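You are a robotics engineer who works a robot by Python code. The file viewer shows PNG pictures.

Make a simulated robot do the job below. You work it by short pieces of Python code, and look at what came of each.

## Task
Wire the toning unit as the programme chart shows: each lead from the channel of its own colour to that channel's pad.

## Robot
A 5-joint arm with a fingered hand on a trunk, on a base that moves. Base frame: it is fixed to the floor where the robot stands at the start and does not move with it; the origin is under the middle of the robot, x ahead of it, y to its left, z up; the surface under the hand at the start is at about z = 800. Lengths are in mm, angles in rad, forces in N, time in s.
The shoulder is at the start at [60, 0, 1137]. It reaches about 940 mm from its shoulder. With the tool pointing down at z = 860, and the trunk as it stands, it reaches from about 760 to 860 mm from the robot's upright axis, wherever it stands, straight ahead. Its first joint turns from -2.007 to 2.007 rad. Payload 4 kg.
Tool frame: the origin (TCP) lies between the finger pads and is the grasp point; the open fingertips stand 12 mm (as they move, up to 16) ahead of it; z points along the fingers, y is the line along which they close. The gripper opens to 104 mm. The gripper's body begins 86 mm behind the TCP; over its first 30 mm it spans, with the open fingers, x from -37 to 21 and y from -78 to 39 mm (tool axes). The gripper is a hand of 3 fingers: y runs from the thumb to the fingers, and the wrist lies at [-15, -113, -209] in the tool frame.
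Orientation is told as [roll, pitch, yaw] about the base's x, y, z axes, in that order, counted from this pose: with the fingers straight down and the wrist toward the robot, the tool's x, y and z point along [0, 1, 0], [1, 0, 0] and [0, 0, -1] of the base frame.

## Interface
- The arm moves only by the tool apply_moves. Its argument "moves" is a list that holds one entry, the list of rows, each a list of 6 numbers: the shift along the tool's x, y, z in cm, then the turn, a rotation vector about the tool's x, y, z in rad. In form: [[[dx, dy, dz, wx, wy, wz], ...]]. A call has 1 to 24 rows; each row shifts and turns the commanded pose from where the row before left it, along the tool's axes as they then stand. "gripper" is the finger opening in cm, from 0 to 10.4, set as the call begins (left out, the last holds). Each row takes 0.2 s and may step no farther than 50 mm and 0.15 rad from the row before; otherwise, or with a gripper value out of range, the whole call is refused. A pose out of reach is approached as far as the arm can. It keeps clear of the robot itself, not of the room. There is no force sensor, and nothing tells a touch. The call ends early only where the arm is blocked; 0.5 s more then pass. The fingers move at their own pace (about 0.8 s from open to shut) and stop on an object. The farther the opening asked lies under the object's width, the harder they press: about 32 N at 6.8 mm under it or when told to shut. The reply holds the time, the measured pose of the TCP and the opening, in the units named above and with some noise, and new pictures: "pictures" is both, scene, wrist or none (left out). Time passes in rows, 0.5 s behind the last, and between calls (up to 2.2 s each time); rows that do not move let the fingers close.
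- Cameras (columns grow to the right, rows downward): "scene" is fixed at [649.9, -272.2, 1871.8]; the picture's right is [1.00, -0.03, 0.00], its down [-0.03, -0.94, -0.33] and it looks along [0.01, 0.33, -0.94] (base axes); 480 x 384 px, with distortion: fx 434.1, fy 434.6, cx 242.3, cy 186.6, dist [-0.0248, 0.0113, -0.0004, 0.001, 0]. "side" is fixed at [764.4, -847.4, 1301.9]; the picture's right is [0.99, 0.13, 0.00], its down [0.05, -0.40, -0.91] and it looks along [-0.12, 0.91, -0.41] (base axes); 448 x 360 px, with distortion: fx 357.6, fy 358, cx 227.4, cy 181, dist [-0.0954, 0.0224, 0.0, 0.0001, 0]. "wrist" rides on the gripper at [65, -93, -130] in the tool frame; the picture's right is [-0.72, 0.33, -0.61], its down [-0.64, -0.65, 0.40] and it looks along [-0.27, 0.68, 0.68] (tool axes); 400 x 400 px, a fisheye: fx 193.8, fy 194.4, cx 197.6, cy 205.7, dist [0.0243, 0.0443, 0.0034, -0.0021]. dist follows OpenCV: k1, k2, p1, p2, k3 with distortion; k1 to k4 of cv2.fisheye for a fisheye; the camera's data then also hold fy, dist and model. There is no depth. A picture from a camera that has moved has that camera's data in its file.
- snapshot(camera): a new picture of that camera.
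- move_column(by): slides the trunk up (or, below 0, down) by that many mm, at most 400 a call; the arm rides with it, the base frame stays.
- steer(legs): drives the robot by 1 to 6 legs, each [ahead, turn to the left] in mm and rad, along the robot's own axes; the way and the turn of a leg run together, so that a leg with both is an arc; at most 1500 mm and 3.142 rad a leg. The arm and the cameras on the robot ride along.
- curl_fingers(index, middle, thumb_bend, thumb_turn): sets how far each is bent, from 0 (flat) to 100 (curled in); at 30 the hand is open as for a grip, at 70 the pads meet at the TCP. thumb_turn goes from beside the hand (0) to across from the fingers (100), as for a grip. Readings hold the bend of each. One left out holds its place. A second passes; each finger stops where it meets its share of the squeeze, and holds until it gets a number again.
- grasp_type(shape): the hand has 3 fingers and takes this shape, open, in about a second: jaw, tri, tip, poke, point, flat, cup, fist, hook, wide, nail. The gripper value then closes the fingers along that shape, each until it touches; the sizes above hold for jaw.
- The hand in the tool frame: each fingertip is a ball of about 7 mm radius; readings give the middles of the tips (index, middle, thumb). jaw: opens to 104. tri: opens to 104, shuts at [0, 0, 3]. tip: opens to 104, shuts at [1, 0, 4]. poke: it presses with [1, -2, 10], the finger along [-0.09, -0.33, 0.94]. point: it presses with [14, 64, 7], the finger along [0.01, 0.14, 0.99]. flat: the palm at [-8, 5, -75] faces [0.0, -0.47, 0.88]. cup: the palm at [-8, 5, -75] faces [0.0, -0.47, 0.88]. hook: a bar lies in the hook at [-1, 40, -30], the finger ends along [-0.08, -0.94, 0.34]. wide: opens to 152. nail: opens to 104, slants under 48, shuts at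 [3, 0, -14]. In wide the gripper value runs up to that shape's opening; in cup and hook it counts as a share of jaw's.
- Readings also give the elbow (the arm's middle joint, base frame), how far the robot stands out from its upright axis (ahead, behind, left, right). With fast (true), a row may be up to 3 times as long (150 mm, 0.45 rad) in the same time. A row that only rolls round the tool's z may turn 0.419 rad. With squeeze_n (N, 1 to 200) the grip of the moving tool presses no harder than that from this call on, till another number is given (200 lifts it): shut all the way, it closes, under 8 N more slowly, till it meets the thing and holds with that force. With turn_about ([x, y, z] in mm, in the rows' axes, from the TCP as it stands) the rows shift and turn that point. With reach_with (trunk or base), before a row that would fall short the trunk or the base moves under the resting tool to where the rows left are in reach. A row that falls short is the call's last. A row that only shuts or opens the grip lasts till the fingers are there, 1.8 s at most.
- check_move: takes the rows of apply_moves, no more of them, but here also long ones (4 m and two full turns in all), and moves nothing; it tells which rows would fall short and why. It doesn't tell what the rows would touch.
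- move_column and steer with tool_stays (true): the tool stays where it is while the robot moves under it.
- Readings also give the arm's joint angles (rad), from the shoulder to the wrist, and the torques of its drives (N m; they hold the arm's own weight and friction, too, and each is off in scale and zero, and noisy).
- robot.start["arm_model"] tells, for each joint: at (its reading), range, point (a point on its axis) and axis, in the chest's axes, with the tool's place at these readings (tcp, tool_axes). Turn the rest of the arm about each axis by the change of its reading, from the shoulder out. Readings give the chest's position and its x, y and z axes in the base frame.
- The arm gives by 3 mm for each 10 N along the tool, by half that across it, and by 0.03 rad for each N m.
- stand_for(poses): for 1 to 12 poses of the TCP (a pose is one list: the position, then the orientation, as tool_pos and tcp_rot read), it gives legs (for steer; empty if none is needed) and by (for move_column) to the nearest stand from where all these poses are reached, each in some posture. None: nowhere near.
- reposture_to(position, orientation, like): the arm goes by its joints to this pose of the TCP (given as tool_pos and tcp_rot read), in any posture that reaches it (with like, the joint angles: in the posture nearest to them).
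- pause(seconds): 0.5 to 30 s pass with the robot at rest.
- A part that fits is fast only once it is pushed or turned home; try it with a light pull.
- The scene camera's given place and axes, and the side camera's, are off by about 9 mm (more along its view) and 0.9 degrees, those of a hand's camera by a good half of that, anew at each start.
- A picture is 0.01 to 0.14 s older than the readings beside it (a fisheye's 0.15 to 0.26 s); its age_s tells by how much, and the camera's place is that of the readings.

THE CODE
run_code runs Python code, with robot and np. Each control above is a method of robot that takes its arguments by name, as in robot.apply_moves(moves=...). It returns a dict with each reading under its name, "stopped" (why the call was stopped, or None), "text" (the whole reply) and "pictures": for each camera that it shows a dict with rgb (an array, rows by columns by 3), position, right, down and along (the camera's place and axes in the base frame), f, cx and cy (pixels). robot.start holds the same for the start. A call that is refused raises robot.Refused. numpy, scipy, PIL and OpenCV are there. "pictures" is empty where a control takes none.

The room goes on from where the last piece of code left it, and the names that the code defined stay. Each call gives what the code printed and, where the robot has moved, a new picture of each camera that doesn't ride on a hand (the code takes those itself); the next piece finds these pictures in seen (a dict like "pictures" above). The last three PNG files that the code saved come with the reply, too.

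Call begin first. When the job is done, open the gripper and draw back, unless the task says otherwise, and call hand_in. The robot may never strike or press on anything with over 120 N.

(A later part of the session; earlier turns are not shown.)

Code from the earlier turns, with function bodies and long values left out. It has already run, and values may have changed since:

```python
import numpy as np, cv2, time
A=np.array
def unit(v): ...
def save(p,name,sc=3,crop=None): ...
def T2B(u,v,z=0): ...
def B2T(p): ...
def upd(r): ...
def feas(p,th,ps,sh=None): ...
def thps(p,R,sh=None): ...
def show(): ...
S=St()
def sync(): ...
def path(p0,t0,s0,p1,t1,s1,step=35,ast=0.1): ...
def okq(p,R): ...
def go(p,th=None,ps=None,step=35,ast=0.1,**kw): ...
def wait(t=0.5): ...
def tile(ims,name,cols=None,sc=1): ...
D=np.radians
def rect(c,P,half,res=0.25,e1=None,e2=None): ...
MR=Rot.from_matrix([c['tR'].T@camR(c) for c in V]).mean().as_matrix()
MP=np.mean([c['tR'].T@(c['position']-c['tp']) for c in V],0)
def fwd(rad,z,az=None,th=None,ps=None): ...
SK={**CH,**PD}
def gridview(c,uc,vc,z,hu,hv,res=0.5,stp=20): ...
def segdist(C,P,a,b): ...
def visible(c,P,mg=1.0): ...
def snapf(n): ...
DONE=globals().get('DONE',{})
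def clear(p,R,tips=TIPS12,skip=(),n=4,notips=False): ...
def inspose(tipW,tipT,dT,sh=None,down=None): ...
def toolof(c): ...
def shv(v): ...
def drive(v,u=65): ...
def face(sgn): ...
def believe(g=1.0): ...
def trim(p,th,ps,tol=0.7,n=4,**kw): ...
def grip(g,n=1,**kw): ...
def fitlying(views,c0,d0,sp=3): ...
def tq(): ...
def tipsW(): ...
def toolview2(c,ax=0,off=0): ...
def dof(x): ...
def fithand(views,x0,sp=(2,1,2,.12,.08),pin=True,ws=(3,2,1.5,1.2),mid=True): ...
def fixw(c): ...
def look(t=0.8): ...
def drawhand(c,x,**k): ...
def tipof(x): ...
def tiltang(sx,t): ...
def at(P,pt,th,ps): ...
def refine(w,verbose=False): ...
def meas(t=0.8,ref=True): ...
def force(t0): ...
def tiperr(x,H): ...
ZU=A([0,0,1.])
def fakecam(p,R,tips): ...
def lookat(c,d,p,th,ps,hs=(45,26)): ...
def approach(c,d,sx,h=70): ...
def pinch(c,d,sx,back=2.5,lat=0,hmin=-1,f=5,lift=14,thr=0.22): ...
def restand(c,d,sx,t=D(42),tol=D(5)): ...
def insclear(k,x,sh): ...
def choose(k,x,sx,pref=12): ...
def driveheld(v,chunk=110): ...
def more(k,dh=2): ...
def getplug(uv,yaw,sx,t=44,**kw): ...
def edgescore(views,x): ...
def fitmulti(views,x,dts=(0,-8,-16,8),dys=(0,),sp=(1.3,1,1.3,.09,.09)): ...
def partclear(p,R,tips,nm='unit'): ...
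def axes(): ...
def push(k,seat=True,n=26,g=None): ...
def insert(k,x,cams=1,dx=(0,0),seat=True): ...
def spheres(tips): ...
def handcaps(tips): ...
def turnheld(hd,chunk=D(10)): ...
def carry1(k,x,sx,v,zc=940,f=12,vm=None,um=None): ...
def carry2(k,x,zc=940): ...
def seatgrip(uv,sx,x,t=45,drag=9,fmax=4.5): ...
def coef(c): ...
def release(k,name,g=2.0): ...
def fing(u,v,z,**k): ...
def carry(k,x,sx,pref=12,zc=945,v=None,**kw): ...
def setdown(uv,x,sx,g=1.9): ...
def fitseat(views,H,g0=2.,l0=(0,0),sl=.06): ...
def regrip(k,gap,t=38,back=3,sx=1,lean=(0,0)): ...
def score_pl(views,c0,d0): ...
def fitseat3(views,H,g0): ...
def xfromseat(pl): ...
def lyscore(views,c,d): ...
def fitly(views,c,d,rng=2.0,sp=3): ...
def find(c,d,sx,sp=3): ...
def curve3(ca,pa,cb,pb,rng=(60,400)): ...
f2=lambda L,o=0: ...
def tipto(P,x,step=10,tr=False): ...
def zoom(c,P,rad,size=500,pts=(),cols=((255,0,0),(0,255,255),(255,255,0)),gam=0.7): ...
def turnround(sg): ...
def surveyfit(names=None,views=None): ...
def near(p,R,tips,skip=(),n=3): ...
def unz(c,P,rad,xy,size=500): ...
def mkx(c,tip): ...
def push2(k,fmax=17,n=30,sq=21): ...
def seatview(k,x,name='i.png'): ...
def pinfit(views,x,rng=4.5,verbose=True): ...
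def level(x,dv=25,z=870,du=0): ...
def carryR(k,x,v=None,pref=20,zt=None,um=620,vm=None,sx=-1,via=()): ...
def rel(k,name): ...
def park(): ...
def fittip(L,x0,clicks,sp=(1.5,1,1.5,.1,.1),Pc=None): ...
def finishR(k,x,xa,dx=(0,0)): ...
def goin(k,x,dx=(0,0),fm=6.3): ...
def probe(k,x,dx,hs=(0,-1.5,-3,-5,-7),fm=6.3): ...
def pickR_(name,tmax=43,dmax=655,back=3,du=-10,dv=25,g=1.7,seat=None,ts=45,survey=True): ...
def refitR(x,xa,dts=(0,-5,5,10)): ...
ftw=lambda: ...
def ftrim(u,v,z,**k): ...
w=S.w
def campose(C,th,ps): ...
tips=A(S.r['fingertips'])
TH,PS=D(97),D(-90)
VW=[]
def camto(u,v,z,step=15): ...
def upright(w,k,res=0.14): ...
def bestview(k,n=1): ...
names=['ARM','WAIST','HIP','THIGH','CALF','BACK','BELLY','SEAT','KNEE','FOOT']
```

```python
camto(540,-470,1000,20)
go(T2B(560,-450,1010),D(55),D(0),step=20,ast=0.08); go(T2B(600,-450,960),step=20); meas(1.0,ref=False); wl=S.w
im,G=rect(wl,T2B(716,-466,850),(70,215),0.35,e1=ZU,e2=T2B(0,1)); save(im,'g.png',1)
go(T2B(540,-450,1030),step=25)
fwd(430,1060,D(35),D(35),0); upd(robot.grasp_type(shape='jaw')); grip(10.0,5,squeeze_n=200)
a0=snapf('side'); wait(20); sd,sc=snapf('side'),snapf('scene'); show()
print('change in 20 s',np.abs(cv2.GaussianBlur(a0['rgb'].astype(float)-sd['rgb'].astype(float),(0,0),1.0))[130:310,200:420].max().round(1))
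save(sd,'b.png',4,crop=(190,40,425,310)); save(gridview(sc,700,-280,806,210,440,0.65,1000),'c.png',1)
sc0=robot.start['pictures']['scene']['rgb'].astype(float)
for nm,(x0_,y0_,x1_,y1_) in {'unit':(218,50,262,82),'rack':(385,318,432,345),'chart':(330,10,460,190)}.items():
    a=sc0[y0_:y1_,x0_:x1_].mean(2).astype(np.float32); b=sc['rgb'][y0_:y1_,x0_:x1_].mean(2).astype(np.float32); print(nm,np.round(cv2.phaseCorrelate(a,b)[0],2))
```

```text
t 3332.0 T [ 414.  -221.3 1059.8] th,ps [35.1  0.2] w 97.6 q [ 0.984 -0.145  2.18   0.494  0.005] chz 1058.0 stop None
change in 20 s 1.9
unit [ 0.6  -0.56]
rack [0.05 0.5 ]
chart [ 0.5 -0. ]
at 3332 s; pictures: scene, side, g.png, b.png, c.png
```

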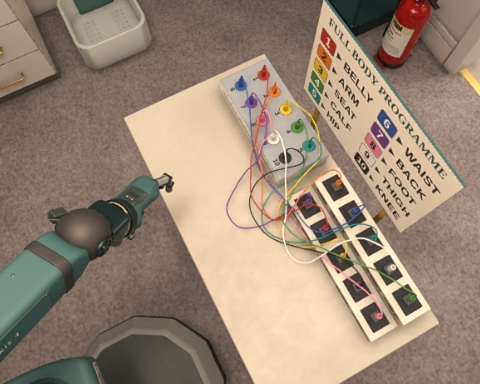

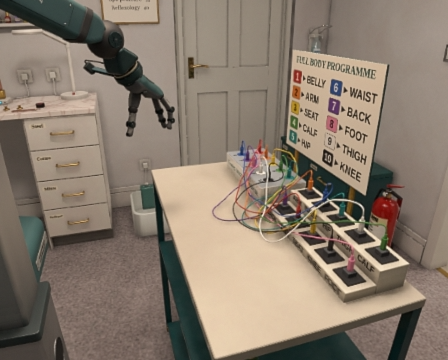

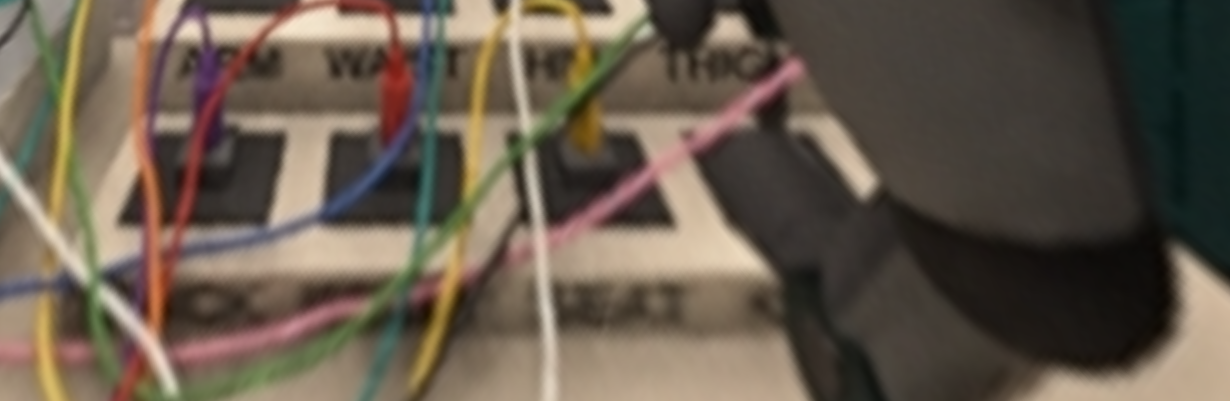

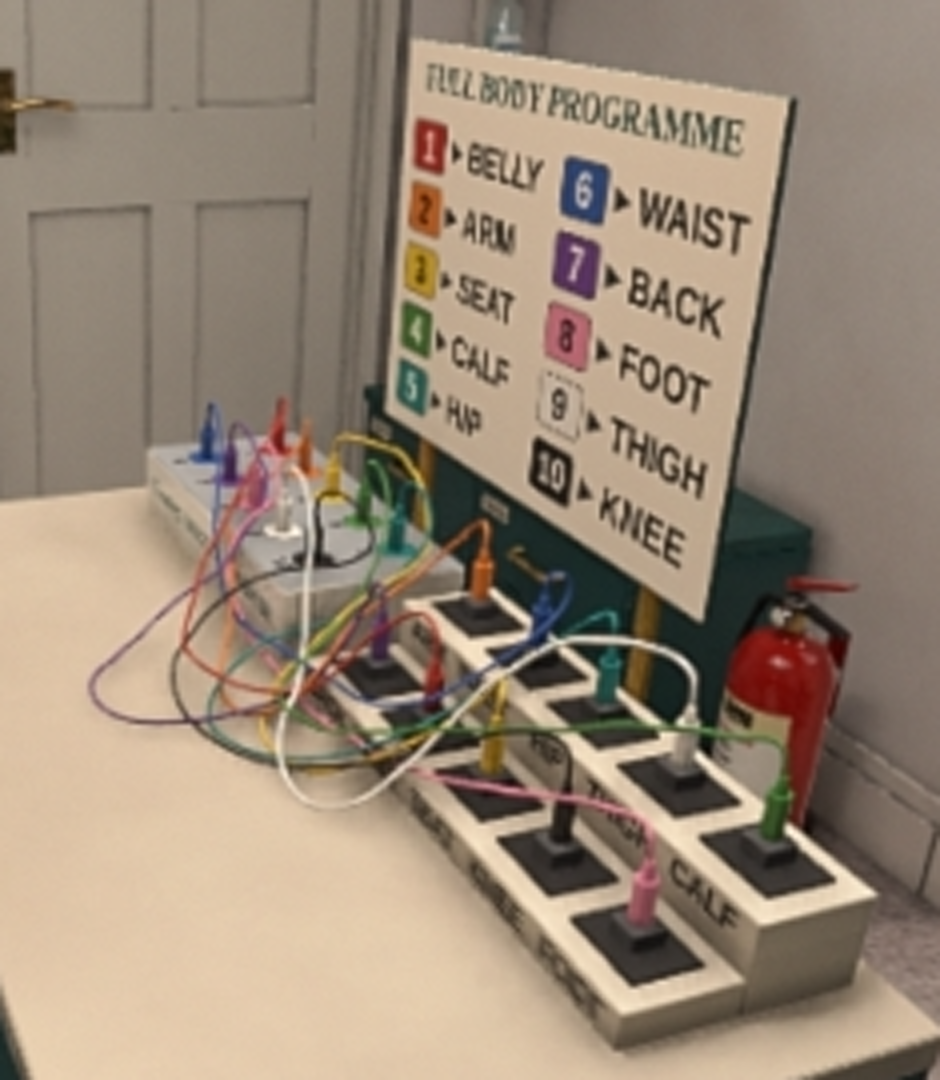

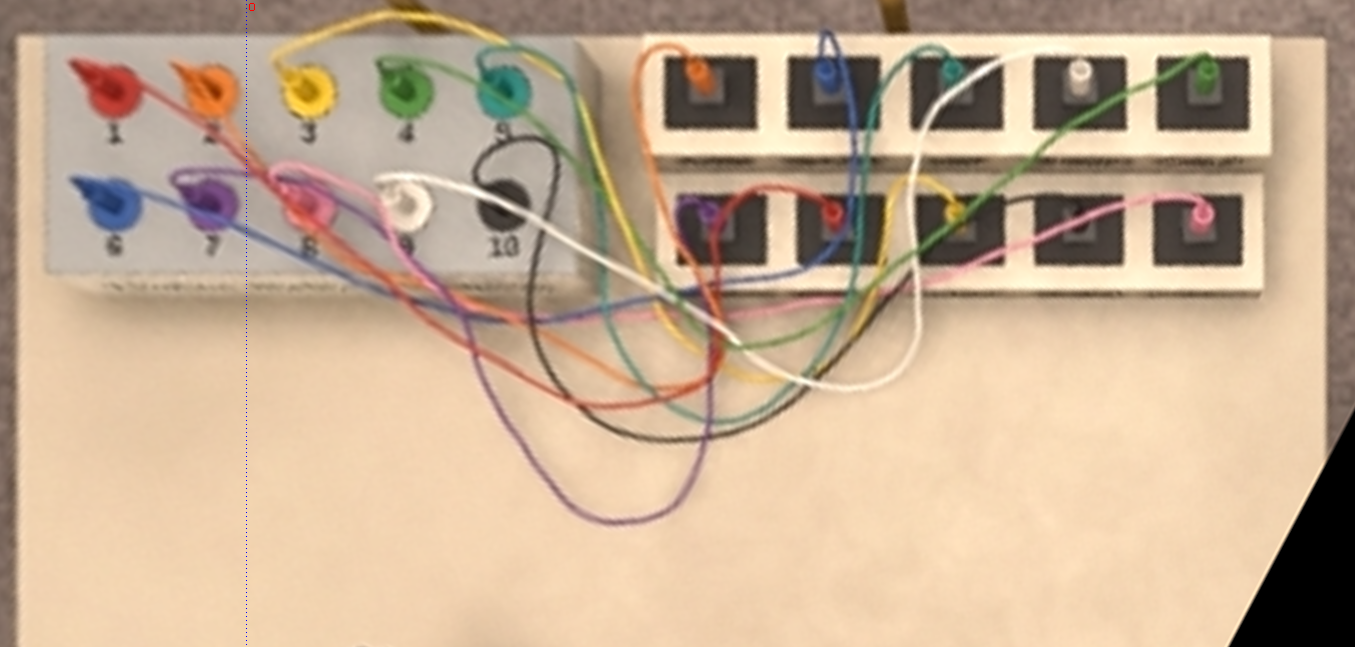

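Request:
hand_in()

```text
Handed in.
```

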